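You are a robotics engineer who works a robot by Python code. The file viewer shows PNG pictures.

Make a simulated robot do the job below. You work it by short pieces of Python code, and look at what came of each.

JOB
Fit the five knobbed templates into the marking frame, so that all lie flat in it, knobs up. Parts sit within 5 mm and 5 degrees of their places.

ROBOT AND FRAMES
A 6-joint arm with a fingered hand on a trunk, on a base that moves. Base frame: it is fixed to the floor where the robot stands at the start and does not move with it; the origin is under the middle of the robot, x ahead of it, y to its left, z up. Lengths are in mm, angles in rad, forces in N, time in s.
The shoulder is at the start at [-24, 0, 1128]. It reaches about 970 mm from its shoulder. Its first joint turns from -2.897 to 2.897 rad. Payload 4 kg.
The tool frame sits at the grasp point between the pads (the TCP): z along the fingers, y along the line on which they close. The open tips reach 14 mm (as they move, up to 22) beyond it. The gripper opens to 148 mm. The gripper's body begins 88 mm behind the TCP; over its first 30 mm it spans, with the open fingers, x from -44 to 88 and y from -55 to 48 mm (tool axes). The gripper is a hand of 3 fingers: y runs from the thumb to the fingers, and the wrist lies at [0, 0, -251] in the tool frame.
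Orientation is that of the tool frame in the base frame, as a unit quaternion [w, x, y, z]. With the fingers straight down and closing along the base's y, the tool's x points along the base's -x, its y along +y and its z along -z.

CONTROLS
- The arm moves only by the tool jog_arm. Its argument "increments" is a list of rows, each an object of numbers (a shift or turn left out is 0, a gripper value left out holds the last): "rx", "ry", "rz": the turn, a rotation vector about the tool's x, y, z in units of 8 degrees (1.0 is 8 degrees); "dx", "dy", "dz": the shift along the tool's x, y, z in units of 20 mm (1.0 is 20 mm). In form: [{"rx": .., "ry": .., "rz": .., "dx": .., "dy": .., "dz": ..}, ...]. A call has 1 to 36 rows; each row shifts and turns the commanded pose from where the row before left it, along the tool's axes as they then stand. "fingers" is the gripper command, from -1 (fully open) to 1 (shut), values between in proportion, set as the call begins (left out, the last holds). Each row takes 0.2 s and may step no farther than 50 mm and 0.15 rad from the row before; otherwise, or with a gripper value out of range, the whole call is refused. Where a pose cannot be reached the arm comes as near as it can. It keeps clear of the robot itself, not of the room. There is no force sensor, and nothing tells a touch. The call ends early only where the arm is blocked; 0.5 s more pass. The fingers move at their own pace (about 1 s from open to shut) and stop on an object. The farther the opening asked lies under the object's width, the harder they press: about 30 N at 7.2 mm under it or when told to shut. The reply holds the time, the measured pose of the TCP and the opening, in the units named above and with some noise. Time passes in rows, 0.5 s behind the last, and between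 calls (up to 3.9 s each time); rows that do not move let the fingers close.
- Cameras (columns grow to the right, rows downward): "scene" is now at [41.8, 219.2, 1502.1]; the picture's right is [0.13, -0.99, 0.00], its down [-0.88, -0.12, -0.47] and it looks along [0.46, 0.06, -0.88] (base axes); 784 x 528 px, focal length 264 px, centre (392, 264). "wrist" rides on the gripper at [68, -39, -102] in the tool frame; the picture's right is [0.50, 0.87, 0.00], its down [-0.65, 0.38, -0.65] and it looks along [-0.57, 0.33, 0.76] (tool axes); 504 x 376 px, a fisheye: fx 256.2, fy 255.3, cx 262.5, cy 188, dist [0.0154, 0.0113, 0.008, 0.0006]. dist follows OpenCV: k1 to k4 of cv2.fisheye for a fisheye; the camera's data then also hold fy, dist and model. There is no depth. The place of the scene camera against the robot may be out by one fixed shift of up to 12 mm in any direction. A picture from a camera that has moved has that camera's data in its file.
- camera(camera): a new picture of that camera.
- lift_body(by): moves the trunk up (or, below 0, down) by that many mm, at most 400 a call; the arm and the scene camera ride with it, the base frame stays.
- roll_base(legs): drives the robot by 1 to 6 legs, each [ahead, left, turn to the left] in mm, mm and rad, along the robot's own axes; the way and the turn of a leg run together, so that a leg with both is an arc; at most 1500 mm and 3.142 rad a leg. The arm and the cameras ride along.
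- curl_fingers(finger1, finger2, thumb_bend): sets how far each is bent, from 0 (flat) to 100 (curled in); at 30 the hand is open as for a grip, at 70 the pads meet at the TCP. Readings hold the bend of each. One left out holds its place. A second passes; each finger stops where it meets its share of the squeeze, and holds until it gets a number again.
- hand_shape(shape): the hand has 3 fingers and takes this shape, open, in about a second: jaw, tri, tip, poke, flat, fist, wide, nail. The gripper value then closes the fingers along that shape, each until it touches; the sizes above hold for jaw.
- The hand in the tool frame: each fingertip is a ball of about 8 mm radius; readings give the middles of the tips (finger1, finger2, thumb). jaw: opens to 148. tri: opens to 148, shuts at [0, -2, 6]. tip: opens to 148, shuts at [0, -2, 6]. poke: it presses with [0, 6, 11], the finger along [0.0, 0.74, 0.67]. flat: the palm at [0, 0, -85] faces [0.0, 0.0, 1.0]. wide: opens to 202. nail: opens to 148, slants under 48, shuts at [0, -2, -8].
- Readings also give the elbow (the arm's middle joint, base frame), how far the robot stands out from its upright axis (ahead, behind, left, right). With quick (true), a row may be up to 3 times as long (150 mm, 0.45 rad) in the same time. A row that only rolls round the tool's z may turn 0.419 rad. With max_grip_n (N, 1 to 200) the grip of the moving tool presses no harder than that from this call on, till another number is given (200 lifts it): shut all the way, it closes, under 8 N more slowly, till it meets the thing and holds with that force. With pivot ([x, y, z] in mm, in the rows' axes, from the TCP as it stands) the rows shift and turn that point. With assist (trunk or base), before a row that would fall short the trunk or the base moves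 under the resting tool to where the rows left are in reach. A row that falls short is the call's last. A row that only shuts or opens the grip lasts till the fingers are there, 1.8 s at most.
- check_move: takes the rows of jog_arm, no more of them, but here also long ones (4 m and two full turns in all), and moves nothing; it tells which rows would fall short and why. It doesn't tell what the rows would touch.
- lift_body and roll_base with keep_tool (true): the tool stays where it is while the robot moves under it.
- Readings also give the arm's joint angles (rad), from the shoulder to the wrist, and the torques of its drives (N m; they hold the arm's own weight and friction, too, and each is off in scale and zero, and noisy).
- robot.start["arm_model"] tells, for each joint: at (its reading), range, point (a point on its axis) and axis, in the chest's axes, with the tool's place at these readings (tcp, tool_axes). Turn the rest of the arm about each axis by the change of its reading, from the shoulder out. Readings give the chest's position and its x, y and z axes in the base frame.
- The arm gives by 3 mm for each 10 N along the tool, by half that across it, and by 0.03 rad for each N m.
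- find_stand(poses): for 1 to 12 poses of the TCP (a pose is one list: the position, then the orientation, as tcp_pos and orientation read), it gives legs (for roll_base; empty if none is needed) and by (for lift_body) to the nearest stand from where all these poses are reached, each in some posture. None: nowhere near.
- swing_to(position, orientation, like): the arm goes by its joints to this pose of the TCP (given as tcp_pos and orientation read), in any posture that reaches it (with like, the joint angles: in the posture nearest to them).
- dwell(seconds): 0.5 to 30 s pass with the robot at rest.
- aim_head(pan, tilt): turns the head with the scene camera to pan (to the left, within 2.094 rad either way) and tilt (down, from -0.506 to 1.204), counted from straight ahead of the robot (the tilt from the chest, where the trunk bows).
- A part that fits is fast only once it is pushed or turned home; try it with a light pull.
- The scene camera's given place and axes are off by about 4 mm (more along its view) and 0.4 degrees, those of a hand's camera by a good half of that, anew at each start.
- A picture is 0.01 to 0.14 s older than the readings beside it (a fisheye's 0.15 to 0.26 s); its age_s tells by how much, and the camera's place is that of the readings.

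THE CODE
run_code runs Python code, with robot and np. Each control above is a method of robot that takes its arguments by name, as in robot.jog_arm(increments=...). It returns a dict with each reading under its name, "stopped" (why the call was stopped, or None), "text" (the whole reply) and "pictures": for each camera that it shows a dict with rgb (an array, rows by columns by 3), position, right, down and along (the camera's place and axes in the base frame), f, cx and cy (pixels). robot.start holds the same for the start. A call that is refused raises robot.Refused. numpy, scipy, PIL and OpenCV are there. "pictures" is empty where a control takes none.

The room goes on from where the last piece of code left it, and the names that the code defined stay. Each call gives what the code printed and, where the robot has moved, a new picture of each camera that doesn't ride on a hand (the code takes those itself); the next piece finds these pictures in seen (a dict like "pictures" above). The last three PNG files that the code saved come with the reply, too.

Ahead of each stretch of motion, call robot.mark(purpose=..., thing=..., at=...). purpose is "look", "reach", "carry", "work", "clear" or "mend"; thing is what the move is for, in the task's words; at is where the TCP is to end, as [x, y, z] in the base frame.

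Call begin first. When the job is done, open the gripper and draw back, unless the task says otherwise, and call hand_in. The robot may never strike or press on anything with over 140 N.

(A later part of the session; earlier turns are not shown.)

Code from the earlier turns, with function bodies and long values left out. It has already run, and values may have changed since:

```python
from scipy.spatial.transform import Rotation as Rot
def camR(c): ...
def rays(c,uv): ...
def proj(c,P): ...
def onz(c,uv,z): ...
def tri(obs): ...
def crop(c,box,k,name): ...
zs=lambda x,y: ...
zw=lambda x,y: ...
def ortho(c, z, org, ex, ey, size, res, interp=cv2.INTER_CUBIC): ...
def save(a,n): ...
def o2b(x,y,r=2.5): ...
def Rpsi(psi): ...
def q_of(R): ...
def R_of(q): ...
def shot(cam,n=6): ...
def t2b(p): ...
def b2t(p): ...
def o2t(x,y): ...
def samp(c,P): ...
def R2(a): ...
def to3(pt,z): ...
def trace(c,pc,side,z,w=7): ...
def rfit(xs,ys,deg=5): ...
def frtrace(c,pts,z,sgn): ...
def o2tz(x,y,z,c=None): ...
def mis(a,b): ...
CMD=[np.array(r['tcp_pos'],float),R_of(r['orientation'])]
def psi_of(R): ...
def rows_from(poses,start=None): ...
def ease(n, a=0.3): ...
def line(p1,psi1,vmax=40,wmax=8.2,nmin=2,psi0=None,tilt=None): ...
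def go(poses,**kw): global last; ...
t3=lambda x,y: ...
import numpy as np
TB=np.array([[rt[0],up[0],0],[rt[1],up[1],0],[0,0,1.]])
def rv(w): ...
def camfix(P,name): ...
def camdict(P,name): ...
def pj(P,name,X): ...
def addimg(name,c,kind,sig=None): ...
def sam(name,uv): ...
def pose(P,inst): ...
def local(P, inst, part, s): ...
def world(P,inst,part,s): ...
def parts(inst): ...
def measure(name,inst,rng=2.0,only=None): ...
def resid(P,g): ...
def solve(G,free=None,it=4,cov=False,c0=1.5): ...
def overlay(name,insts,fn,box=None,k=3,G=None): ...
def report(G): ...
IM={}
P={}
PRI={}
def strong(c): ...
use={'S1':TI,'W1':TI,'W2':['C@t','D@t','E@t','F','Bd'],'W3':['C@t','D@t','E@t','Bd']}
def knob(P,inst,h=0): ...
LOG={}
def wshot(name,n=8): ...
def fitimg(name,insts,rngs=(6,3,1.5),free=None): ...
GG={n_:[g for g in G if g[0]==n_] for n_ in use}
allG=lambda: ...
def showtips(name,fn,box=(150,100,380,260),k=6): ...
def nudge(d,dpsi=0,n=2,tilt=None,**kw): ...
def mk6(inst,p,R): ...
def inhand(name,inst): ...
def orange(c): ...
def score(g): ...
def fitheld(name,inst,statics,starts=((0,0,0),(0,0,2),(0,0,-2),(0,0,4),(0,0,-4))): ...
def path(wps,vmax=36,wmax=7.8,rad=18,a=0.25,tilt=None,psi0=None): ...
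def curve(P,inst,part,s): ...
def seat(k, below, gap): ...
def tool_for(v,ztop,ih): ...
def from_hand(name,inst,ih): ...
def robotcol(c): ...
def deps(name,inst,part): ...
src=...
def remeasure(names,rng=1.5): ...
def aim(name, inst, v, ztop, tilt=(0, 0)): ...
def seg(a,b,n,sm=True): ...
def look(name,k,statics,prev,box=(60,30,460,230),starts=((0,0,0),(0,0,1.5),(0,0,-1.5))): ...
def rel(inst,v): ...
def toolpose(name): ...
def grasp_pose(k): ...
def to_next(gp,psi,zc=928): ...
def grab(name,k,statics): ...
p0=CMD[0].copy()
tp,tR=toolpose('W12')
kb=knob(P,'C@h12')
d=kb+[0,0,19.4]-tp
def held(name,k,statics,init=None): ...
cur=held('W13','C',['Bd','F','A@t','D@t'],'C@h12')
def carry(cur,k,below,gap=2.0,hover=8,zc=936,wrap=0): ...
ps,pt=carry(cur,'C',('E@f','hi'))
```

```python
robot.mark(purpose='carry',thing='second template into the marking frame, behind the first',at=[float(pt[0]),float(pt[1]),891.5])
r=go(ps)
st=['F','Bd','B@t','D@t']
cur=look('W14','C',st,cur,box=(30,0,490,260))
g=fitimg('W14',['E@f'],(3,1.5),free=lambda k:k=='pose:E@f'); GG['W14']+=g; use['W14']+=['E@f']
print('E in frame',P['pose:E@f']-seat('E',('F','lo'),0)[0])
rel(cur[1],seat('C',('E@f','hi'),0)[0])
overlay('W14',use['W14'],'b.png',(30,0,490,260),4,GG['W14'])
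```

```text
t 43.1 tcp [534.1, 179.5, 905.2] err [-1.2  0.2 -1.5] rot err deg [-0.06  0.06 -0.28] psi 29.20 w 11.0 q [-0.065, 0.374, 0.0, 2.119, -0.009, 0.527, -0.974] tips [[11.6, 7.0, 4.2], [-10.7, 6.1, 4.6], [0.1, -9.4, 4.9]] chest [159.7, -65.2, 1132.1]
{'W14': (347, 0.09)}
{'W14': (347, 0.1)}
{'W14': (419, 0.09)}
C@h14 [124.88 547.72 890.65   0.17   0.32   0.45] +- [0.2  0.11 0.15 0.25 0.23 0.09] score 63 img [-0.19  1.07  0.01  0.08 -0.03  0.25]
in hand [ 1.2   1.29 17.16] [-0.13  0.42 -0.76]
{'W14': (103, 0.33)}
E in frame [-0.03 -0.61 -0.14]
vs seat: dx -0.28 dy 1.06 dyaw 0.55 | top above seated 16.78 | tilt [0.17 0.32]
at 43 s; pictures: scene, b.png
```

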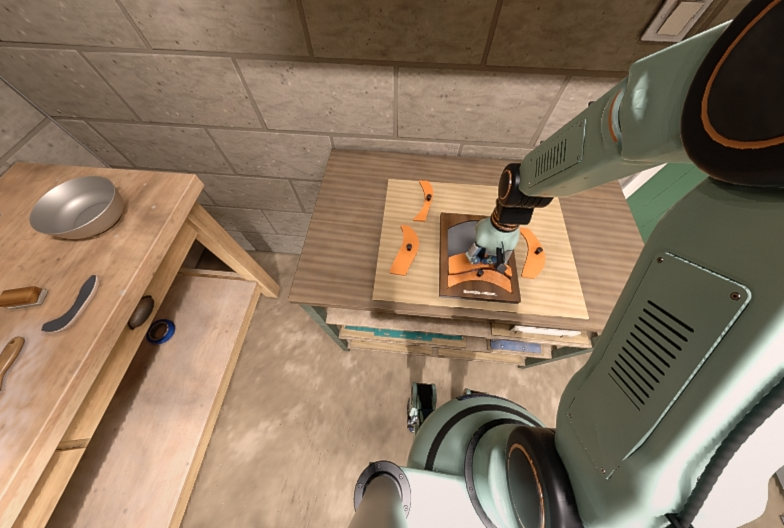

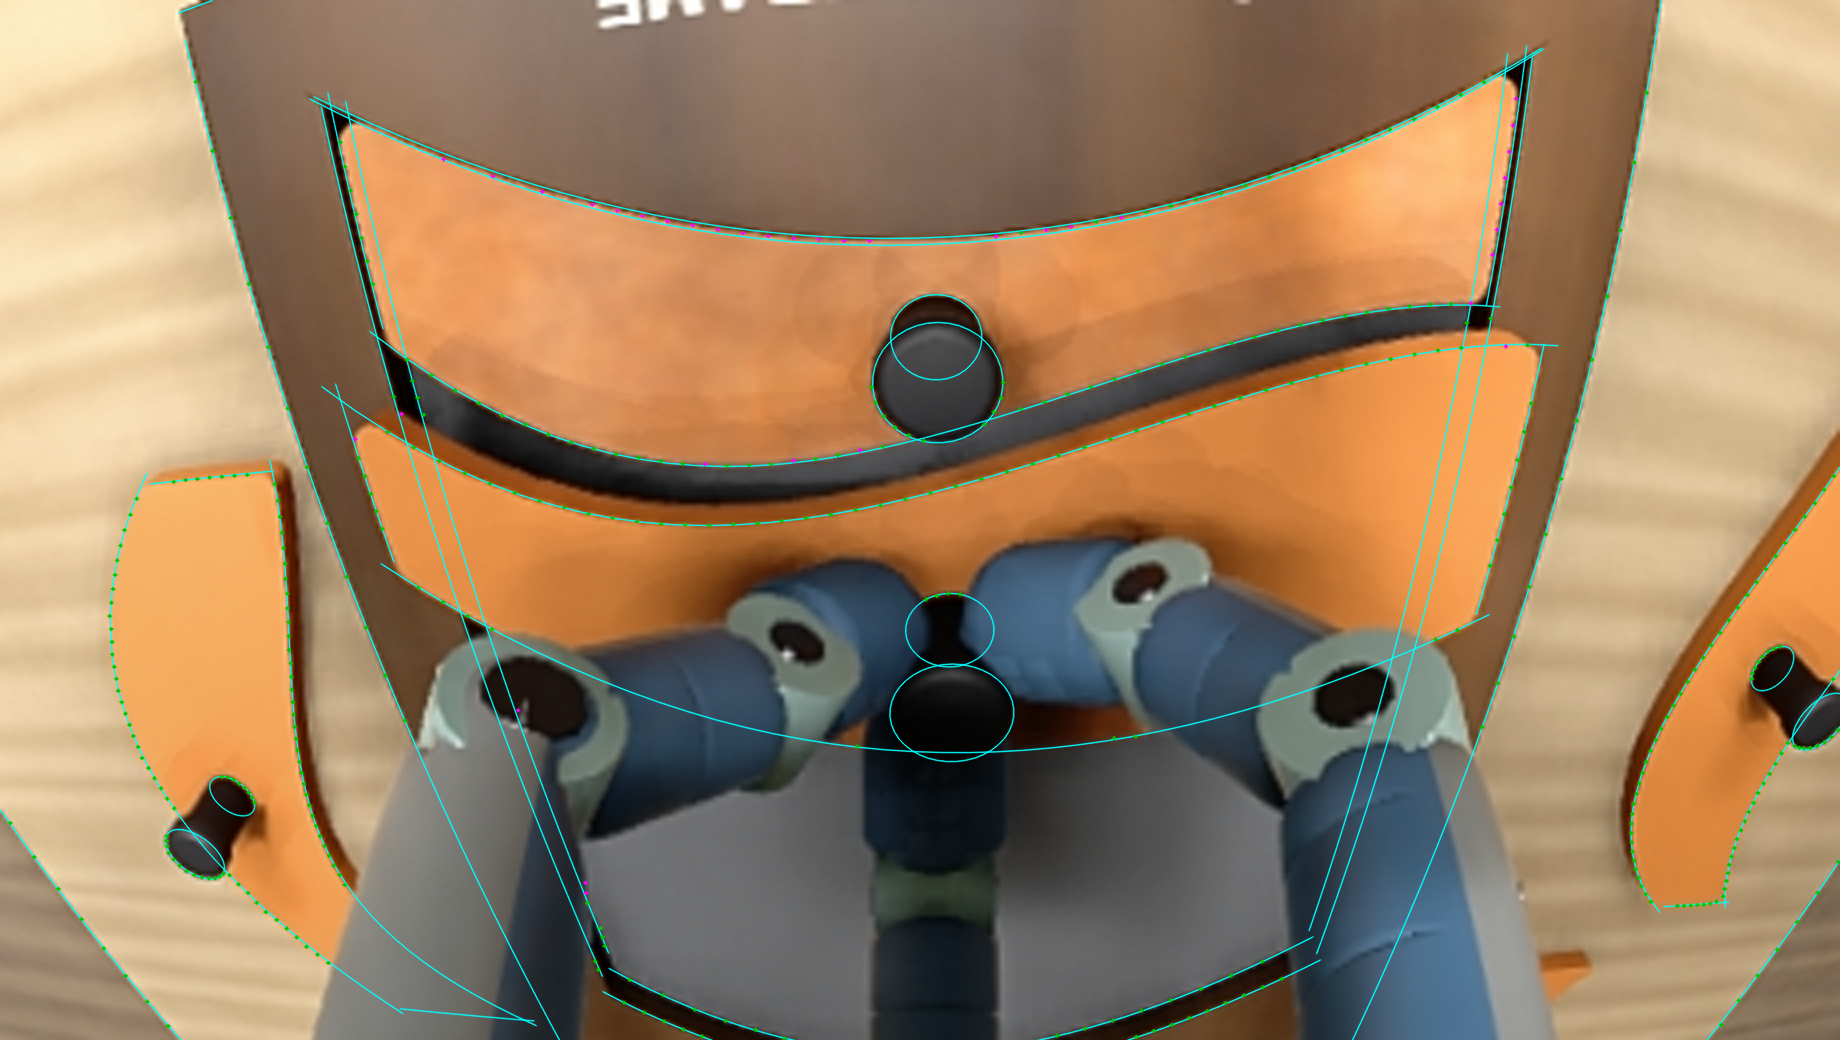

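```python
src=src.replace("P['zf'][0]+P['t'][0]]),rv([0,0,v[2]])","P['zf'][2]]),rv([0,0,v[2]])")
src=src.replace("        if only and part not in only: continue\n","        if only and part not in only: continue\n        if (name,inst,part) in SKIP or (inst,part) in SKIP: continue\n")
SKIP={('E@f','lo')}
exec(src)
P['zf']=np.r_[P['zf'][:2],P['zf'][0]+P['t'][0]]; PRI['zf']=(P['zf'].copy(),np.array([20.,20,20]))
use.pop('W9',None); use.pop('W11',None)
remeasure(['W14'],2.5); sd=solve(allG(),cov=True); remeasure(['W14','W6','W7','W8','W10','W12','W13']); sd=solve(allG(),cov=True); report(allG())
for k in('cam:wrist','zb','t','L','W','knob','zf','pose:F','pose:E@f','Flo','Elo','Ehi','Clo','Chi','Alo','Ahi','Blo','Bhi','Dlo','Dhi','Fhi'): print(k,P[k],sd[k])
def rel(inst,v):
    w=P['pose:'+inst]; print('vs seat: dx %.2f dy %.2f dyaw %.2f | top above seated %.2f | tilt'%(w[0]-v[0],w[1]-v[1],w[5]-v[2],w[2]-P['zf'][2]),w[3:5])
print('E in frame',P['pose:E@f']-seat('E',('F','lo'),0)[0]); rel(cur[1],seat('C',('E@f','hi'),0)[0])
print('slack',P['Fhi'][0]-P['Flo'][0]-sum(P[k+'hi'][0]-P[k+'lo'][0] for k in 'ABCDE'))
overlay('W14',use['W14'],'b.png',(90,0,430,180),5,GG['W14'])
```

```text
{'S1': (905, 0.1), 'W1': (828, 0.09), 'W2': (424, 0.09), 'W3': (199, 0.08), 'W0': (684, 0.11), 'S0': (894, 0.11), 'W4': (148, 0.09), 'W5': (133, 0.07), 'W6': (594, 0.09), 'W7': (491, 0.08), 'W8': (497, 0.07), 'W10': (275, 0.1), 'W12': (272, 0.08), 'W13': (264, 0.08), 'W14': (486, 0.07)}
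cam:wrist [-0.66 -1.27 -0.84  0.19 -0.01 -0.14] [0.3  1.01 1.19 0.06 0.08 0.08]
zb [855.5] [1.52]
t [5.93] [0.12]
L [159.3] [0.22]
W [160.76] [0.22]
knob [ 7.77  6.18 19.13] [0.04 0.07 0.07]
zf [867.7  874.59 873.11] [1.52 1.52 1.53]
pose:F [125.25 576.46   0.13] [0.31 0.36 0.09]
pose:E@f [125.49 510.61  -0.02] [0.36 0.35 0.27]
Flo [-95.41   0.17 -16.07   0.07  -0.05   0.03   0.01] [0.05 0.3  0.22 0.22 0.12 0.09 0.05]
Elo [-29.79   0.2  -15.69   0.02   0.     0.02   0.01] [0.11 0.39 0.09 0.07 0.06 0.05 0.03]
Ehi [  2.77   4.45 -11.62  -5.47   0.     0.01  -0.01] [0.11 0.3  0.09 0.07 0.06 0.05 0.04]
Clo [-33.42   4.55 -11.44  -5.34   0.04  -0.01  -0.  ] [0.12 0.52 0.09 0.07 0.06 0.04 0.03]
Chi [  6.45  -7.12 -15.84  -1.01   0.     0.03   0.02] [0.14 0.4  0.1  0.12 0.1  0.07 0.05]
Alo [-26.35  -8.22 -15.29  -1.17   0.05   0.04   0.01] [0.37 1.75 0.32 0.29 0.13 0.09 0.05]
Ahi [ 2.89 -5.97 -8.4   4.11  0.03 -0.02 -0.02] [0.37 1.39 0.28 0.2  0.12 0.09 0.05]
Blo [-32.38  -5.98  -8.24   4.23   0.07  -0.04  -0.  ] [0.21 1.32 0.24 0.2  0.12 0.09 0.05]
Bhi [  9.33   1.62 -14.84   5.39   0.03   0.01  -0.01] [0.18 1.02 0.19 0.16 0.1  0.07 0.04]
Dlo [-36.89   1.7  -14.6    5.45   0.01   0.06   0.  ] [0.12 0.73 0.14 0.12 0.09 0.06 0.04]
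Dhi [  2.99   3.11 -19.    -1.72  -0.05  -0.     0.01] [0.11 0.48 0.11 0.11 0.07 0.05 0.03]
Fhi [ 92.85   3.4  -18.83  -1.65   0.08   0.01  -0.02] [0.31 0.14 0.13 0.11 0.09 0.07 0.04]
E in frame [ 0.09 -0.39 -0.11]
vs seat: dx -0.30 dy 0.94 dyaw 0.49 | top above seated 17.30 | tilt [0.08 0.34]
slack 5.0014756319437765
at 43 s; pictures: b.png
```

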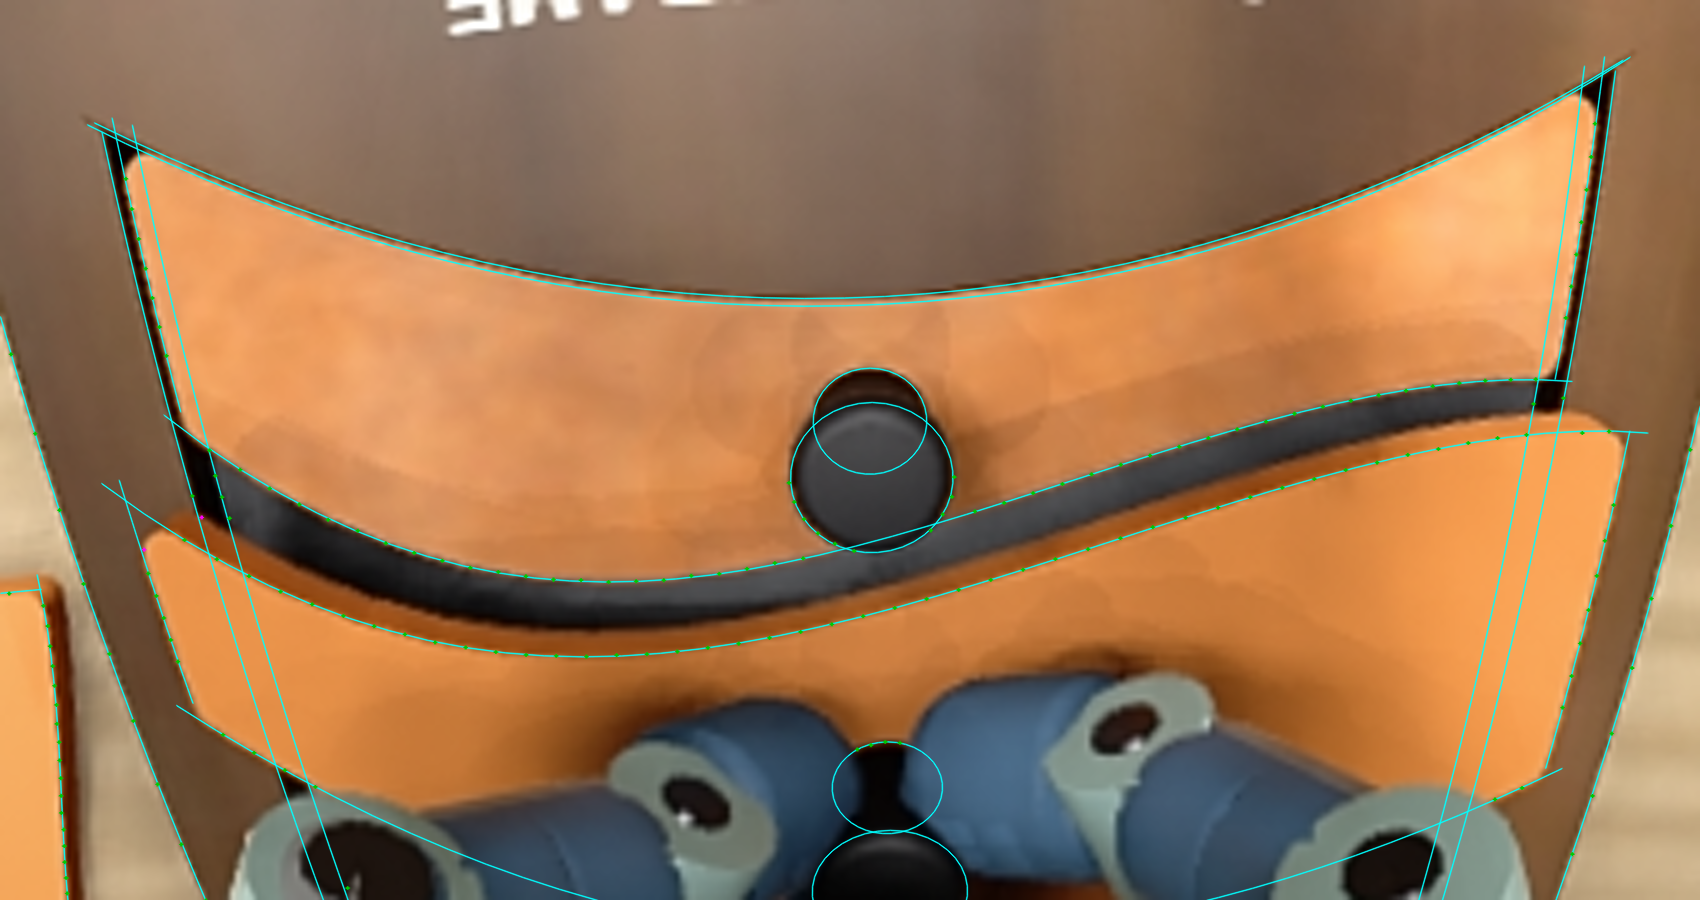

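```python
def look(name,k,statics,prev,box=(60,10,460,230),starts=((0,0,0),(0,0,1.5),(0,0,-1.5))):
    wshot(name); inst=k+'@h'+name[1:]
    fitimg(name,statics,(6,3,1.5)); from_hand(name,inst,inhand(*prev))
    GG[name]=fitheld(name,inst,statics,starts); use[name]=statics+[inst]
    a,b=inhand(name,inst); print('in hand',a,np.degrees(Rot.from_matrix(b@inhand(*prev)[1].T).as_rotvec()))
    overlay(name,use[name],'b.png',box,4,GG[name]); return name,inst
v=seat('C',('E@f','hi'),1.3)[0]
tg=aim(*cur,v,P['zf'][1]+P['t'][0]+1.2); print(tg[0]-CMD[0])
r=go(seg(CMD,tg,3))
cur=look('W15','C',st,cur); rel(cur[1],seat('C',('E@f','hi'),0)[0])
```

```text
[ 0.42  0.02 -8.67]
t 44.0 tcp [534.3, 178.7, 898.7] err [-1.4 -0.6  0.7] rot err deg [-0.19 -0.17 -0.25] psi 28.74 w 11.0 q [-0.07, 0.391, 0.0, 2.121, -0.028, 0.508, -0.942] tips [[11.6, 7.0, 4.2], [-10.7, 6.1, 4.6], [0.1, -9.4, 4.9]] chest [159.7, -65.2, 1132.1]
{'W15': (325, 0.08)}
{'W15': (325, 0.08)}
{'W15': (397, 0.07)}
C@h15 [125.07 547.9  882.01  -0.12   0.19   0.26] +- [0.21 0.11 0.15 0.25 0.24 0.09] score 64 img [-0.53 -0.41 -0.84  0.03  0.31  0.11]
in hand [ 1.01  1.31 17.62] [-0.04  0.26 -0.03]
vs seat: dx -0.24 dy 1.02 dyaw 0.22 | top above seated 8.90 | tilt [-0.12  0.19]
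at 44 s; pictures: scene, b.png
```

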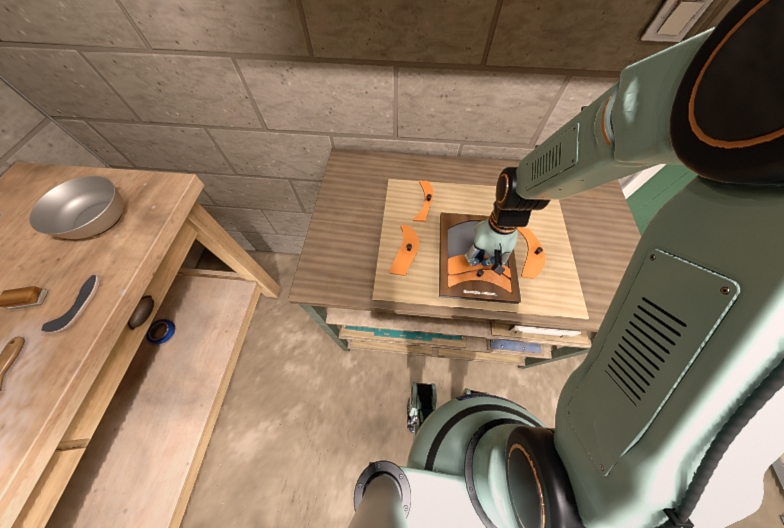

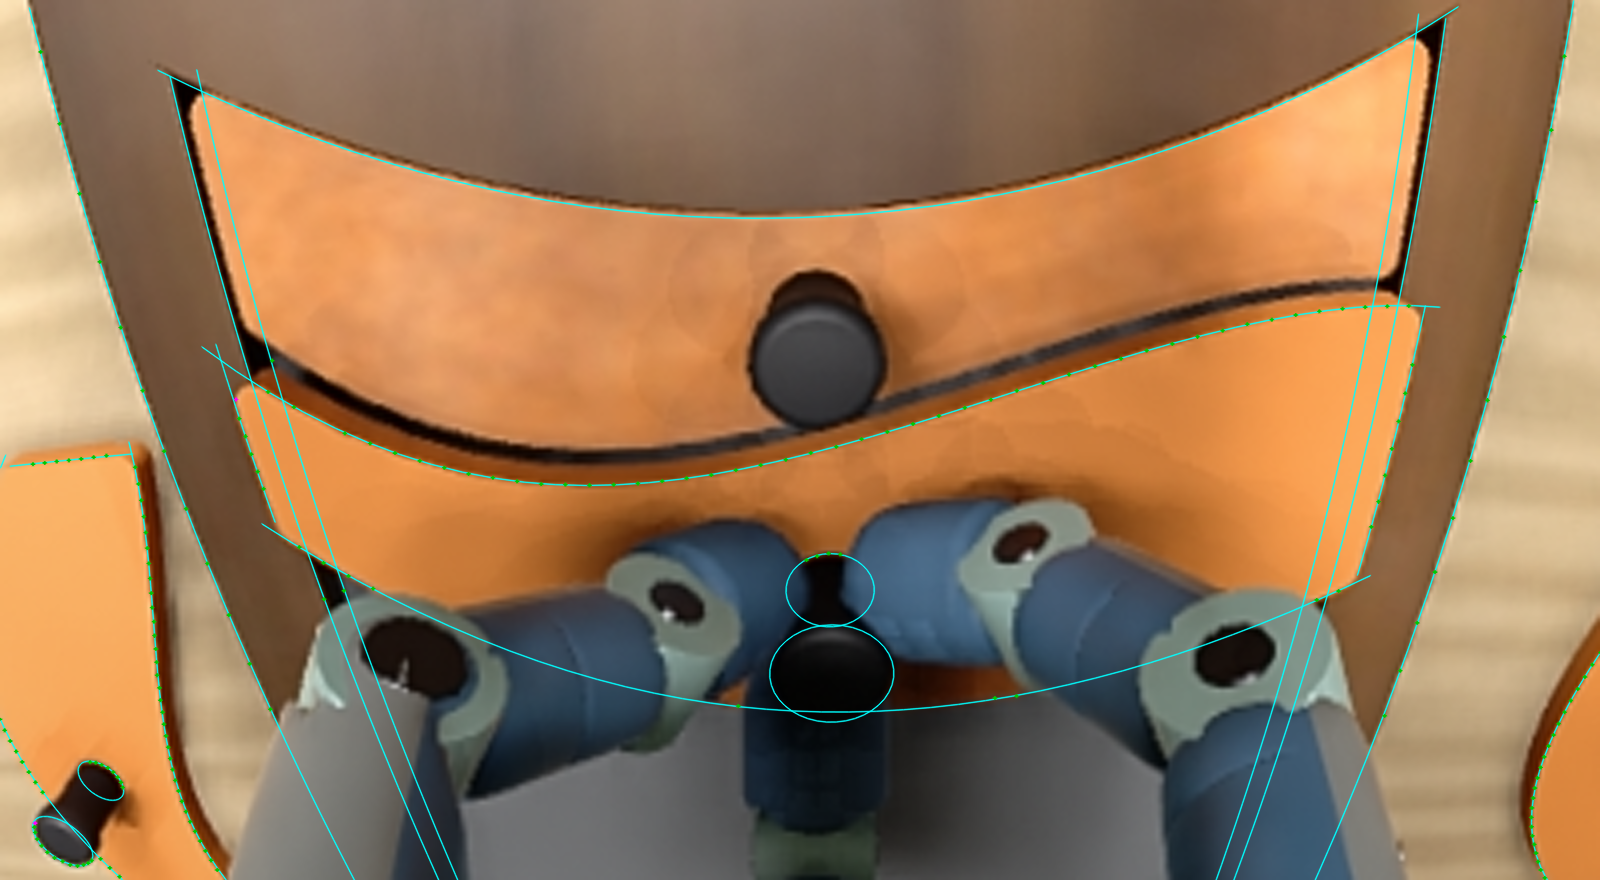

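```python
v=seat('C',('E@f','hi'),1.1)[0]
tg=aim(*cur,v,P['zf'][2]+0.3); print(tg[0]-CMD[0])
r=go(seg(CMD,tg,4))
SKIP|={('W16','C@h16','lo')}
cur=look('W16','C',st,cur); rel(cur[1],seat('C',('E@f','hi'),0)[0])
```

```text
[ 0.13 -0.14 -8.59]
t 45.2 tcp [533.8, 178.2, 891.9] err [-2.  -1.   2.4] rot err deg [ 0.03  0.03 -0.03] psi 28.74 w 11.3 q [-0.068, 0.408, 0.0, 2.119, -0.03, 0.492, -0.942] tips [[11.6, 6.9, 3.4], [-10.7, 6.1, 4.6], [0.1, -9.4, 4.9]] chest [159.6, -65.6, 1132.1]
{'W16': (308, 0.08)}
{'W16': (308, 0.08)}
{'W16': (335, 0.08)}
C@h16 [126.06 549.33 873.24  -0.03   0.34   0.31] +- [0.35 0.25 0.29 0.57 0.57 0.44] score 23 img [ 0.26 -1.22  1.98  0.02 -0.1   0.01]
in hand [ 0.57  1.33 17.45] [-0.38  0.25 -0.33]
vs seat: dx 0.74 dy 2.45 dyaw 0.27 | top above seated 0.13 | tilt [-0.03  0.34]
at 45 s; pictures: scene, b.png
```

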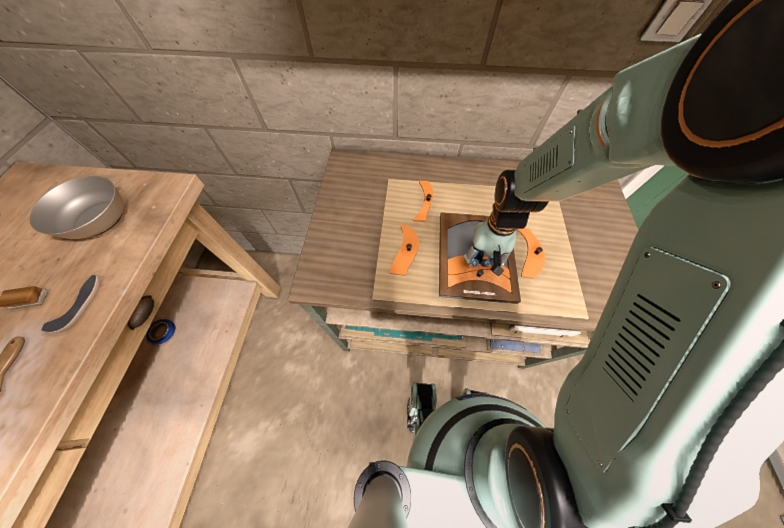

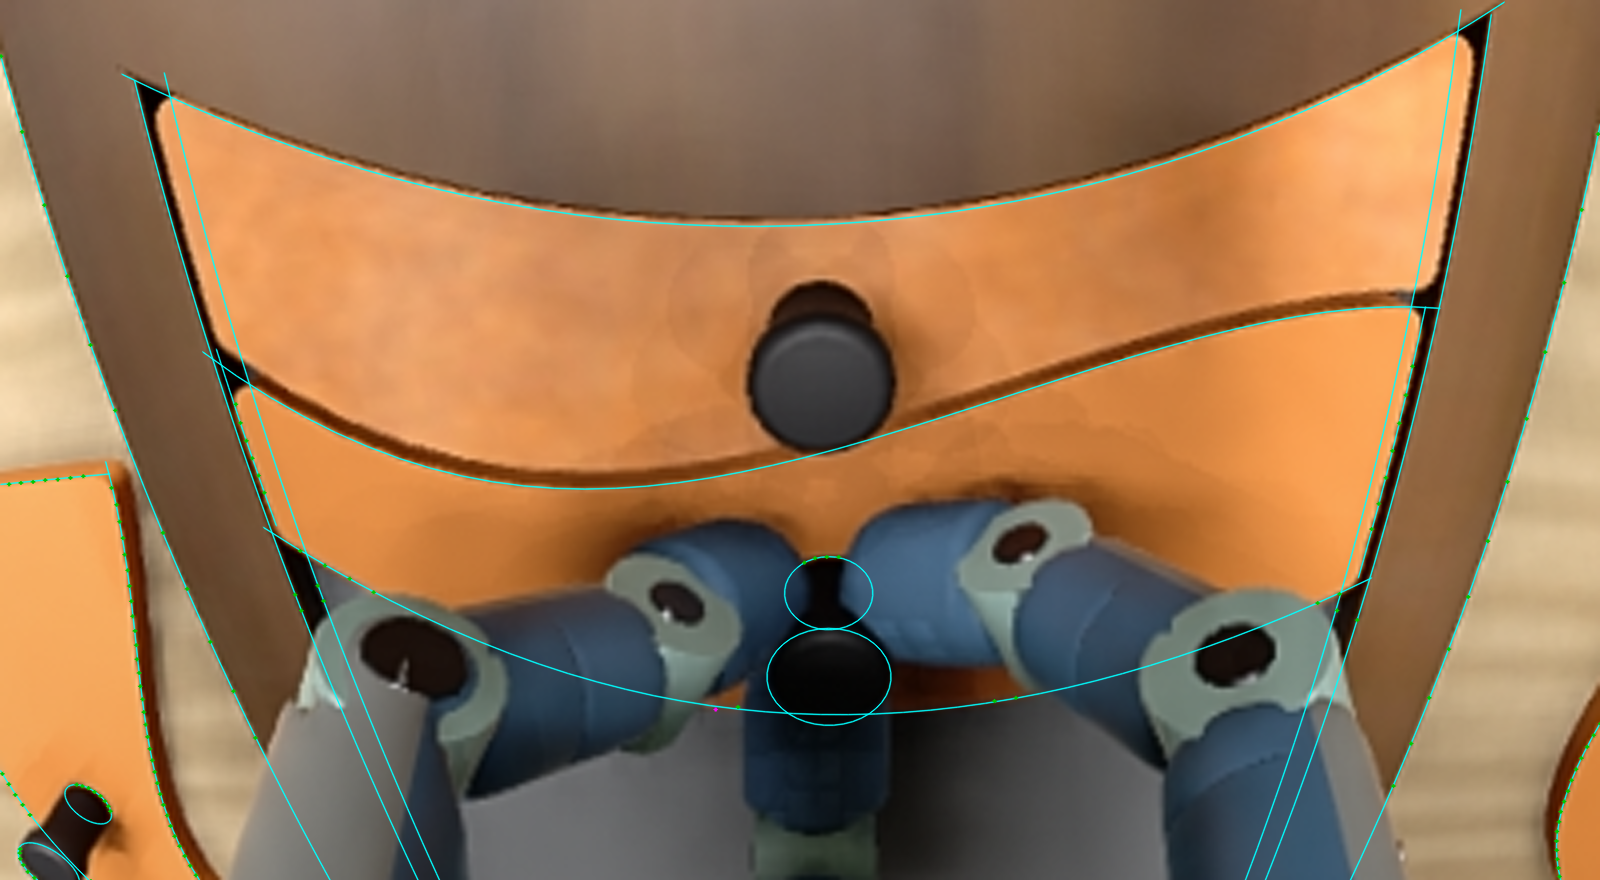

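```python
src=src.replace("&~strong(cb)&((cb.max(1)>60) if part in 'nflr' else (cb[:,2]>0.8*cb[:,0]))","&((~strong(cb)&(cb.max(1)>60)) if part in 'nflr' else ((cb[:,2]>0.8*cb[:,0])|((part=='lo')&orange(cb)&(cb[:,0]>ci[:,0]+50)&(c['kind']=='wrist'))))")
exec(src)
for n_ in('W15','W16'): use[n_].append('E@f')
remeasure(['W14','W15','W16'],2.5); sd=solve(allG(),cov=True); remeasure(['W14','W15','W16']); sd=solve(allG(),cov=True)
for k in('L','W','zf','pose:F','pose:E@f','Flo','Elo','Fhi'): print(k,P[k],sd[k])
def slack(): return P['Fhi'][0]-P['Flo'][0]-sum(P[k+'hi'][0]-P[k+'lo'][0] for k in 'ABCDE')
print('E in frame',P['pose:E@f']-seat('E',('F','lo'),0)[0],'slack',slack()); rel('C@h15',seat('C',('E@f','hi'),0)[0]); rel(cur[1],seat('C',('E@f','hi'),0)[0])
overlay('W16',use['W16'],'a.png',(60,10,460,230),4,GG['W16'])
```

```text
L [159.23] [0.21]
W [160.73] [0.21]
zf [867.73 874.59 873.25] [1.4 1.4 1.4]
pose:F [125.26 576.37   0.12] [0.29 0.3  0.08]
pose:E@f [125.46 510.72  -0.02] [0.32 0.31 0.23]
Flo [-95.41   0.09 -15.82   0.    -0.02  -0.     0.01] [0.05 0.13 0.1  0.08 0.07 0.05 0.04]
Elo [-29.79   0.19 -15.7    0.02   0.     0.02   0.01] [0.1  0.34 0.09 0.07 0.06 0.05 0.03]
Fhi [ 92.89   3.42 -18.82  -1.65   0.08   0.01  -0.02] [0.27 0.13 0.11 0.1  0.08 0.06 0.04]
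E in frame [ 0.07 -0.08 -0.1 ] slack 5.109468613813448
vs seat: dx -0.25 dy 1.06 dyaw 0.23 | top above seated 8.77 | tilt [-0.17  0.19]
vs seat: dx 0.71 dy 2.52 dyaw 0.25 | top above seated 0.02 | tilt [-0.08  0.3 ]
at 45 s; pictures: a.png
```

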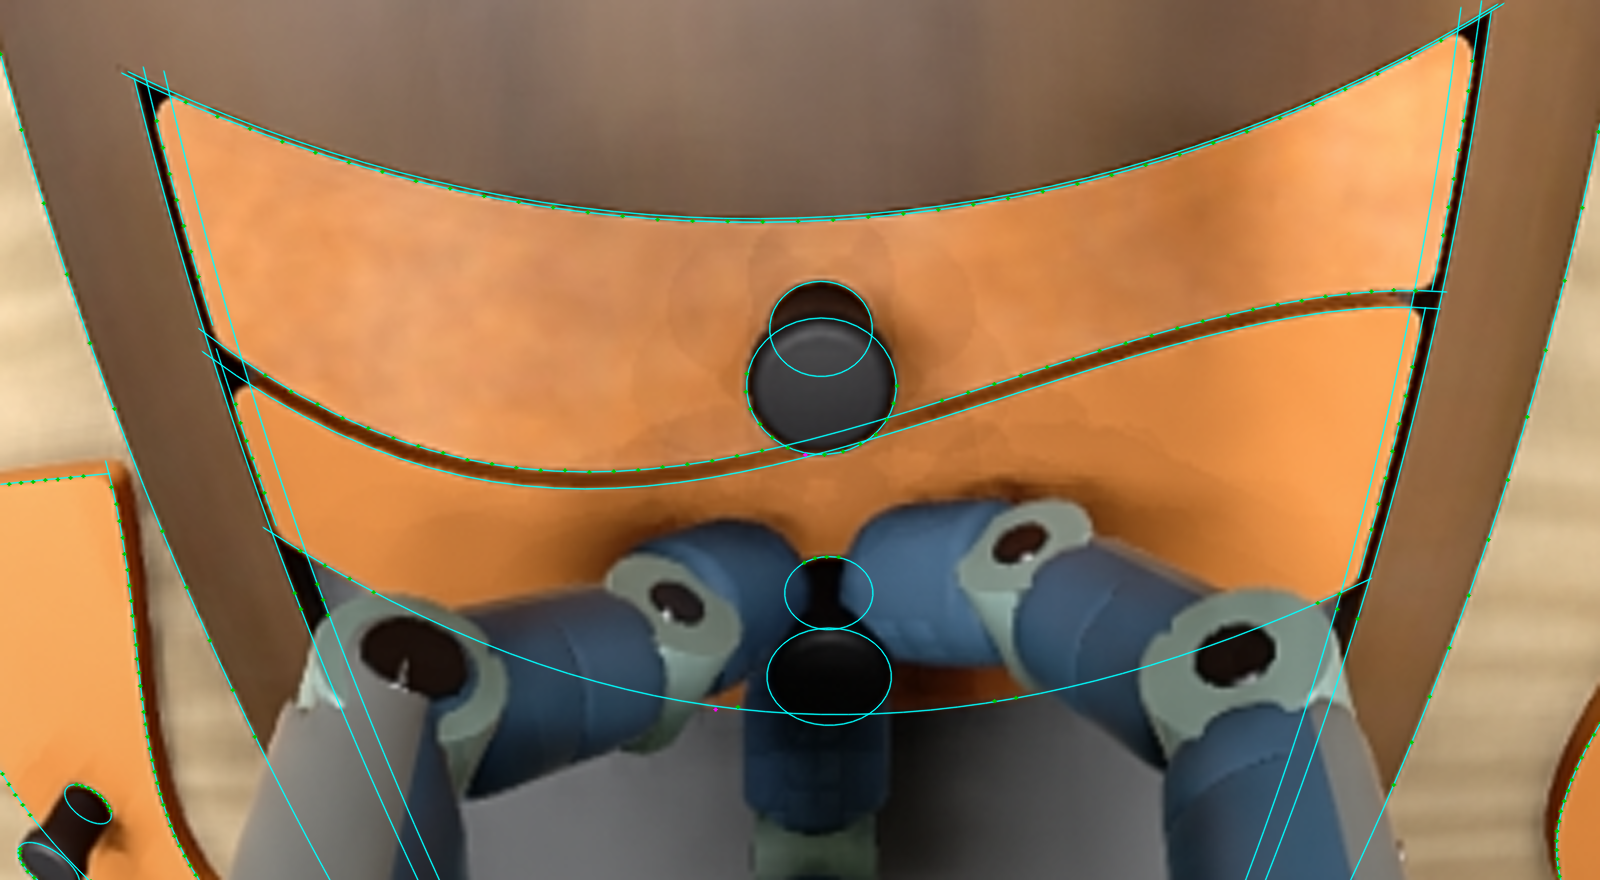

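```python
robot.mark(purpose='work',thing='second template, slide it home against the first',at=[float(x) for x in CMD[0]+TB@[-.6,-1.9,0]])
r=nudge(TB@np.array([-.6,-1.9,0.]),n=2)
SKIP|={('W17','C@h17','lo')}
st=['F','Bd','B@t','D@t','E@f']
cur=look('W17','C',st,cur); rel(cur[1],seat('C',('E@f','hi'),0)[0])
```

```text
t 46.1 tcp [533.6, 178.6, 891.3] err [-0.3 -0.1  1.8] rot err deg [ 0.02 -0.08 -0.03] psi 28.74 w 11.9 q [-0.07, 0.405, 0.0, 2.126, -0.028, 0.487, -0.941] tips [[11.6, 6.9, 3.4], [-10.7, 6.1, 4.6], [-0.9, -9.3, 4.0]] chest [159.6, -65.4, 1132.1]
{'W17': (408, 0.08)}
{'W17': (408, 0.08)}
{'W17': (435, 0.08)}
C@h17 [124.92 547.79 873.47   0.36  -0.05  -0.34] +- [0.34 0.23 0.27 0.54 0.55 0.43] score 22 img [-0.48 -0.25  1.04  0.02 -0.08  0.1 ]
in hand [ 0.68  1.4  17.29] [ 0.08 -0.54  0.61]
vs seat: dx -0.40 dy 0.84 dyaw -0.36 | top above seated 0.22 | tilt [ 0.36 -0.05]
at 46 s; pictures: scene, b.png
```

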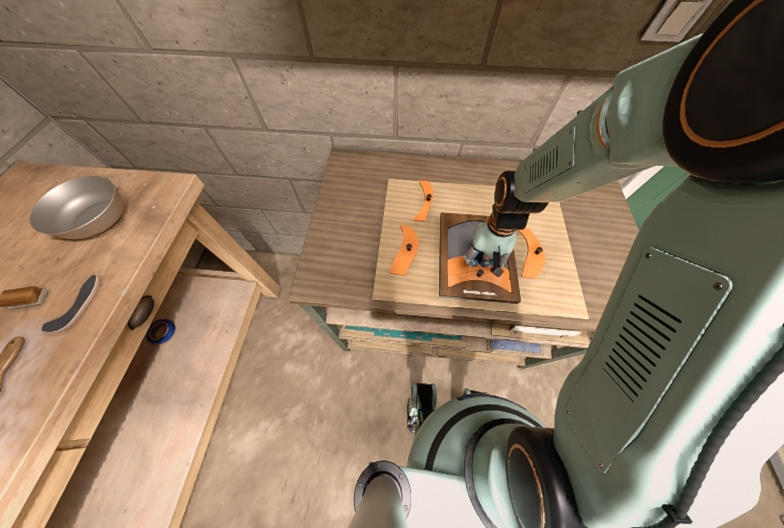

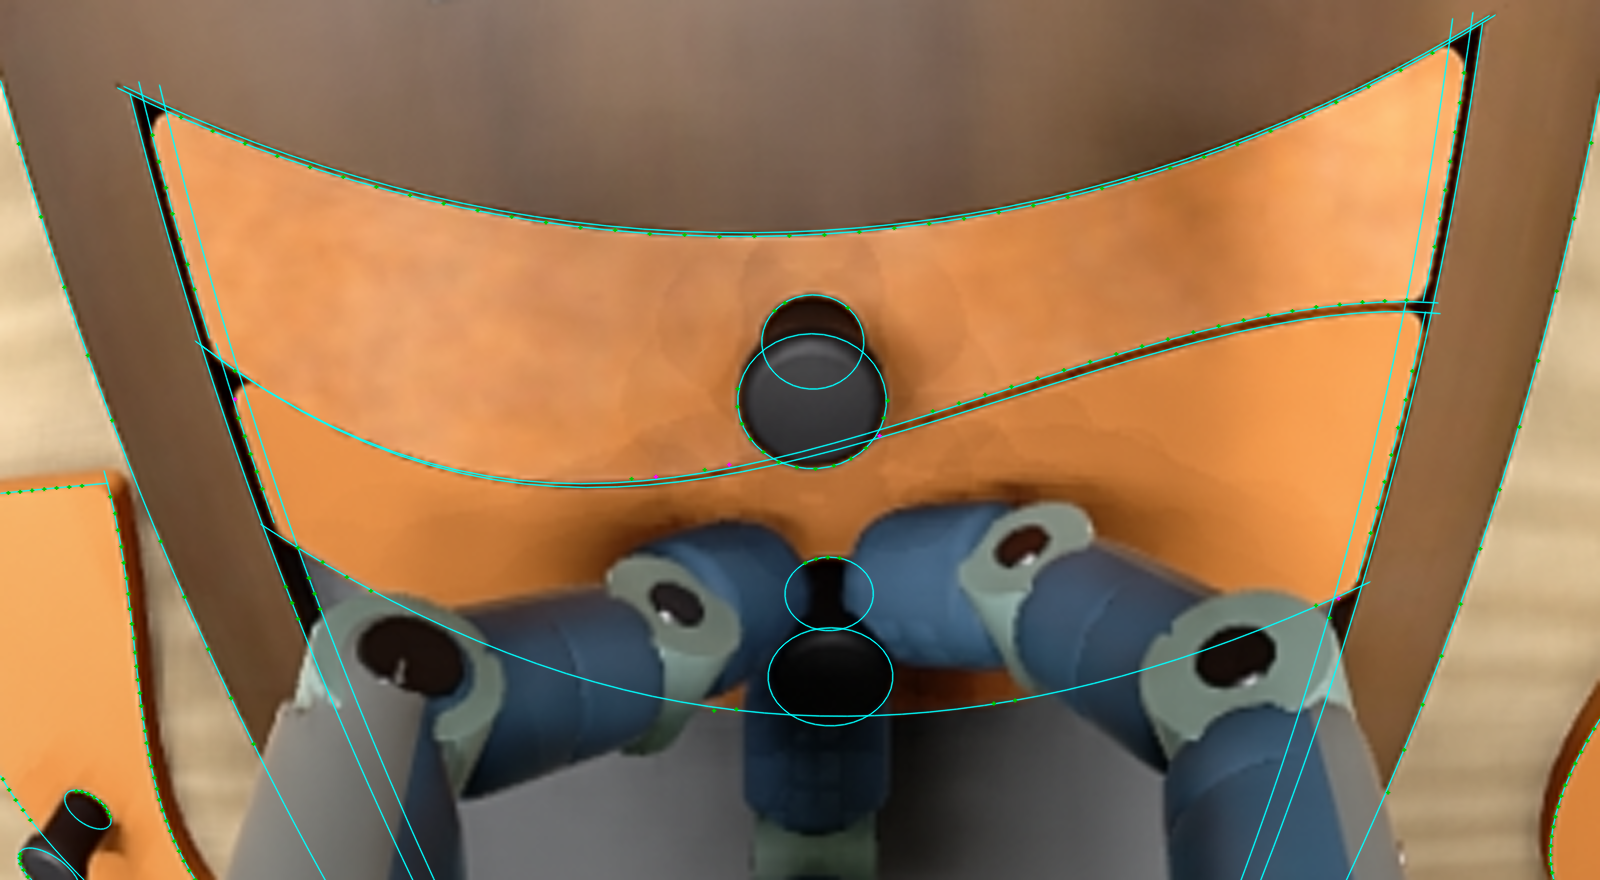

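```python
P['pose:C@f']=P['pose:C@h17'][[0,1,5]].copy()
def grasp_pose(k):
    kb=knob(P,k+'@t'); return kb+[0,0,20.0],31.5+P['pose:'+k+'@t'][2]
def release(thing):
    p0,R0=CMD[0].copy(),CMD[1]
    robot.mark(purpose='clear',thing=thing,at=[float(p0[0]),float(p0[1]),930])
    return go([(p0+[0,0,z],R0) for z in(0.2,1.2,2.6,3.5)],fingers=0.5)
def to_next(gp,psi,zc=934):
    p0=CMD[0]; ps0=psi_of(CMD[1])
    return path([np.r_[p0[:2],zc,ps0],np.r_[gp[:2],zc,psi],np.r_[gp,psi]],rad=14,a=0.2)
for n_ in('W10','W12','W13','W14','W15','W16','W17'): print(n_,toolpose(n_)[0]-LOG[n_]['cmd'][0])
gp,psi=grasp_pose('A'); print(gp,psi)
ck=robot.check_move(increments=rows_from(to_next(gp,psi)))['text']; print(ck)
if ck.startswith('every row'):
    r=release('second template')
    robot.mark(purpose='reach',thing='third template (back left), by its knob',at=[float(x) for x in gp])
    r=go(to_next(gp,psi))
    wshot('W18'); use['W18']=['A@t','Bd','F','B@t']
    GG['W18']=fitimg('W18',use['W18'])
    sd=solve(allG(),cov=True); remeasure(['W18']); sd=solve(allG(),cov=True)
    tp,tR=toolpose('W18'); print(tp-CMD[0],'knob in tool',tR.inv().apply(knob(P,'A@t')-tp),P['pose:A@t'],sd['pose:A@t'])
    overlay('W18',use['W18'],'b.png',None,3,GG['W18'])
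```

```text
W10 [-0.47 -2.49  0.63]
W12 [-0.12 -2.37 -0.84]
W13 [-0.22 -2.45 -0.  ]
W14 [-1.59 -0.93  1.45]
W15 [-1.95 -0.95  1.72]
W16 [-0.84 -0.82  1.39]
W17 [-0.85 -0.29  1.31]
[642.61 408.19 881.46] -56.89259800090609
every row is in reach
fingertips at the last pose, as now bent (base frame): [[648.0, 419.0, 878.0], [648.0, 398.0, 877.0], [633.0, 407.0, 878.0]]
t 48.6 tcp [533.6, 179.6, 894.2] err [-0.3  0.9  1.2] rot err deg [ 0.03  0.03 -0.03] psi 28.74 w 38.2 q [-0.068, 0.401, 0.0, 2.124, -0.028, 0.494, -0.942] tips [[24.1, 14.1, 5.4], [-23.3, 13.1, 5.7], [0.1, -26.5, 5.6]] chest [159.7, -65.3, 1132.1]
t 52.2 tcp [642.0, 407.6, 882.8] err [-0.6 -0.6  1.3] rot err deg [-0.16 -0.    0.05] psi -56.84 w 38.1 q [-0.274, 0.888, 0.0, 1.147, -0.047, 0.983, 0.759] tips [[22.8, 13.4, 6.3], [-23.3, 13.1, 5.7], [0.1, -26.5, 5.6]] chest [159.7, -65.3, 1132.1]
{'W18': (263, 0.2)}
[-0.36 -2.45  4.03] knob in tool [ 2.73  0.27 24.06] [-12.51 761.13 -88.81] [0.44 0.48 0.54]
at 52 s; pictures: scene, b.png
```

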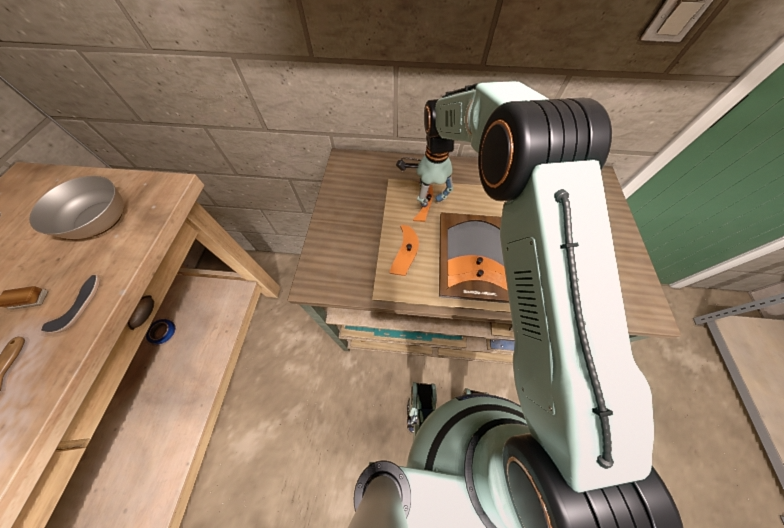

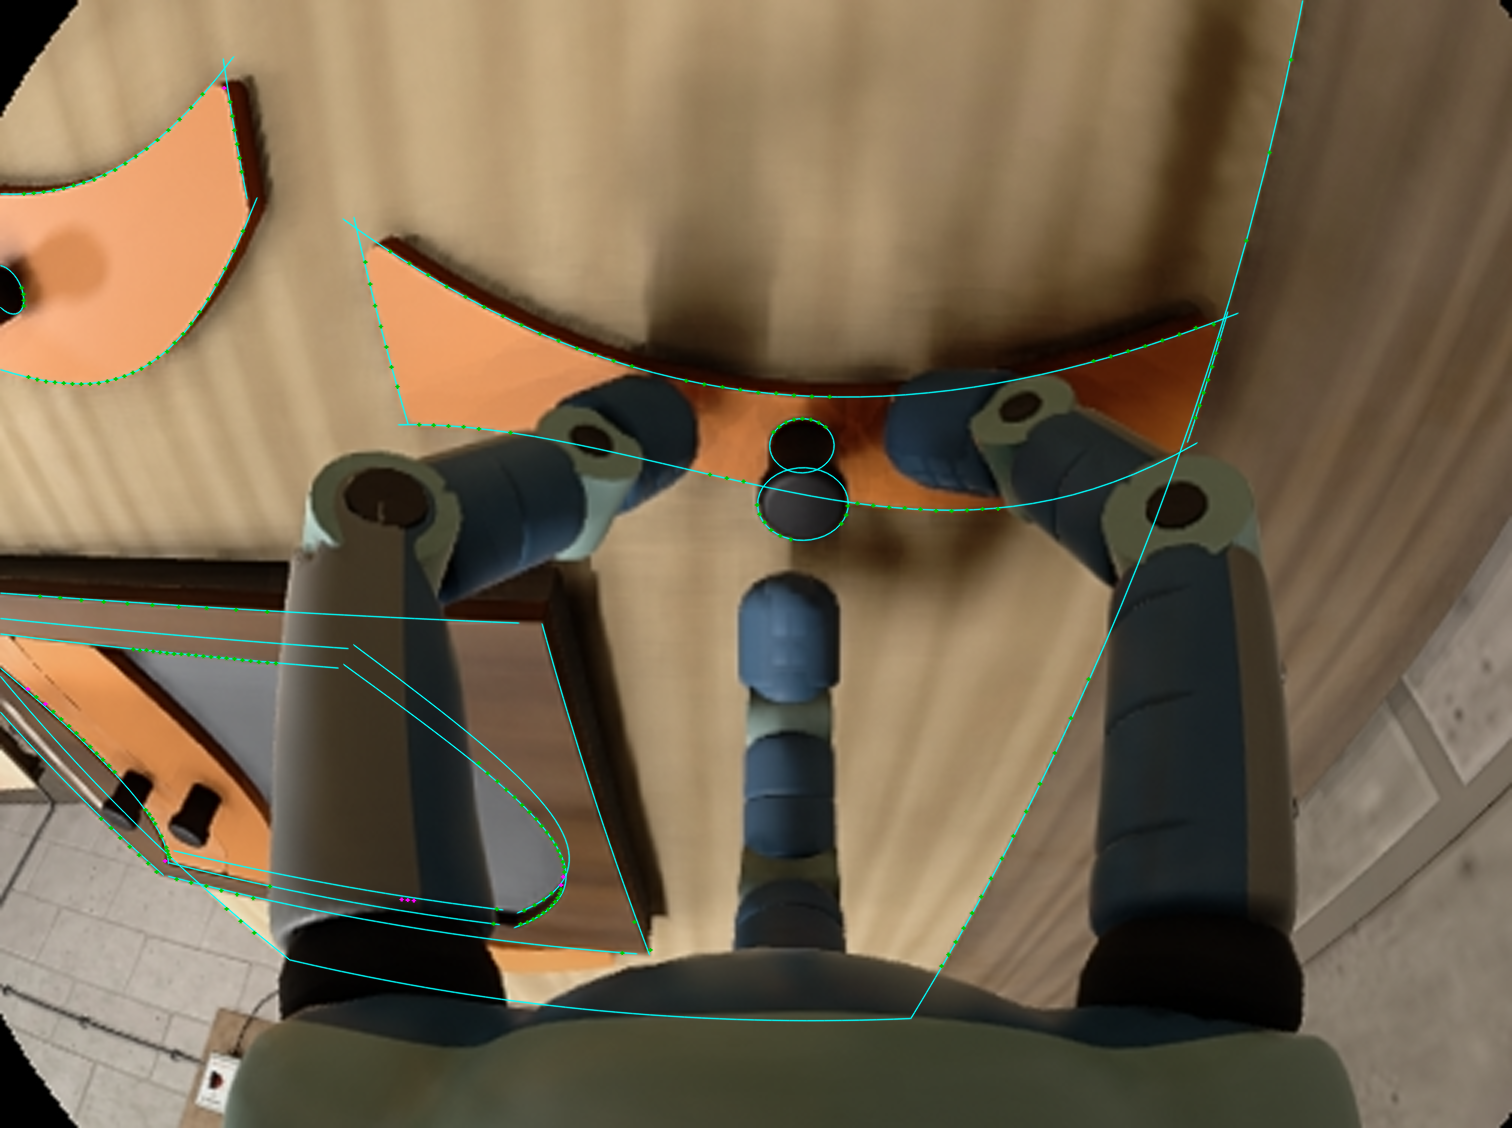

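```python
r=robot.dwell(seconds=0.5); last=r; print(r['tcp_pos'],CMD[0])
PRI['img:W18']=(np.zeros(6),np.array([3,3,3,.3,.3,.3]))
wshot('W19'); use['W19']=['A@t','Bd','F','B@t']
GG['W19']=fitimg('W19',use['W19'])
sd=solve(allG(),cov=True)
tp,tR=toolpose('W19'); print(tp-CMD[0],'knob in tool',tR.inv().apply(knob(P,'A@t')-tp),P['pose:A@t'],sd['pose:A@t'], 'before',toolpose('W18')[0]-CMD[0])
```

```text
[642.0, 407.6, 883.1] [642.61 408.19 881.46]
{'W19': (249, 0.14)}
[ 0.03 -1.91  0.66] knob in tool [ 2.02 -0.24 20.58] [-12.44 761.06 -88.66] [0.44 0.45 0.44] before [-0.4  -2.56  4.37]
at 53 s; pictures: scene
```

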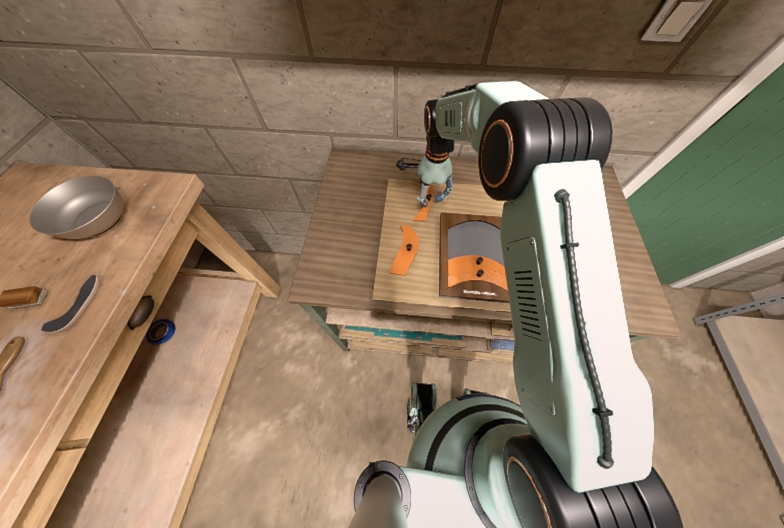

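```python
def hold(n): return [(CMD[0].copy(),CMD[1])]*n
def settle(ps,n=2): return list(ps)+[ps[-1]]*n
def close_on(name,k):
    tp,tR=toolpose(name); d=knob(P,k+'@t')+[0,0,20.0]-tp; print('shift',d)
    p1=CMD[0]+d
    return go([((CMD[0]+p1)/2,CMD[1])]+[(p1,CMD[1])]*5,fingers=1,max_grip_n=15)
r=close_on('W19','A')
cur=held('W20','A',['Bd','F','B@t'])
```

```text
shift [-0.29  1.94 -0.58]
t 54.4 tcp [641.8, 409.3, 881.7] err [-0.5 -0.8  0.8] rot err deg [-0.24 -0.25 -0.03] psi -56.92 w 10.3 q [-0.278, 0.894, 0.0, 1.141, -0.049, 0.983, 0.761] tips [[10.2, 5.6, 4.8], [-10.1, 6.5, 5.6], [0.3, -13.4, 4.9]] chest [159.7, -65.2, 1132.1]
{'W20': (182, 0.17)}
{'W20': (243, 0.14)}
A@h20 [-13.36 760.19 861.9    0.19   0.02 -88.78] +- [0.16 0.17 0.26 0.18 0.34 0.11] score 49 img [-0.04 -1.5  -0.58  0.09 -0.13  0.14]
was [-12.44 761.06 -88.66] in hand [ 0.24 -1.33 19.74]
at 54 s; pictures: scene, b.png
```

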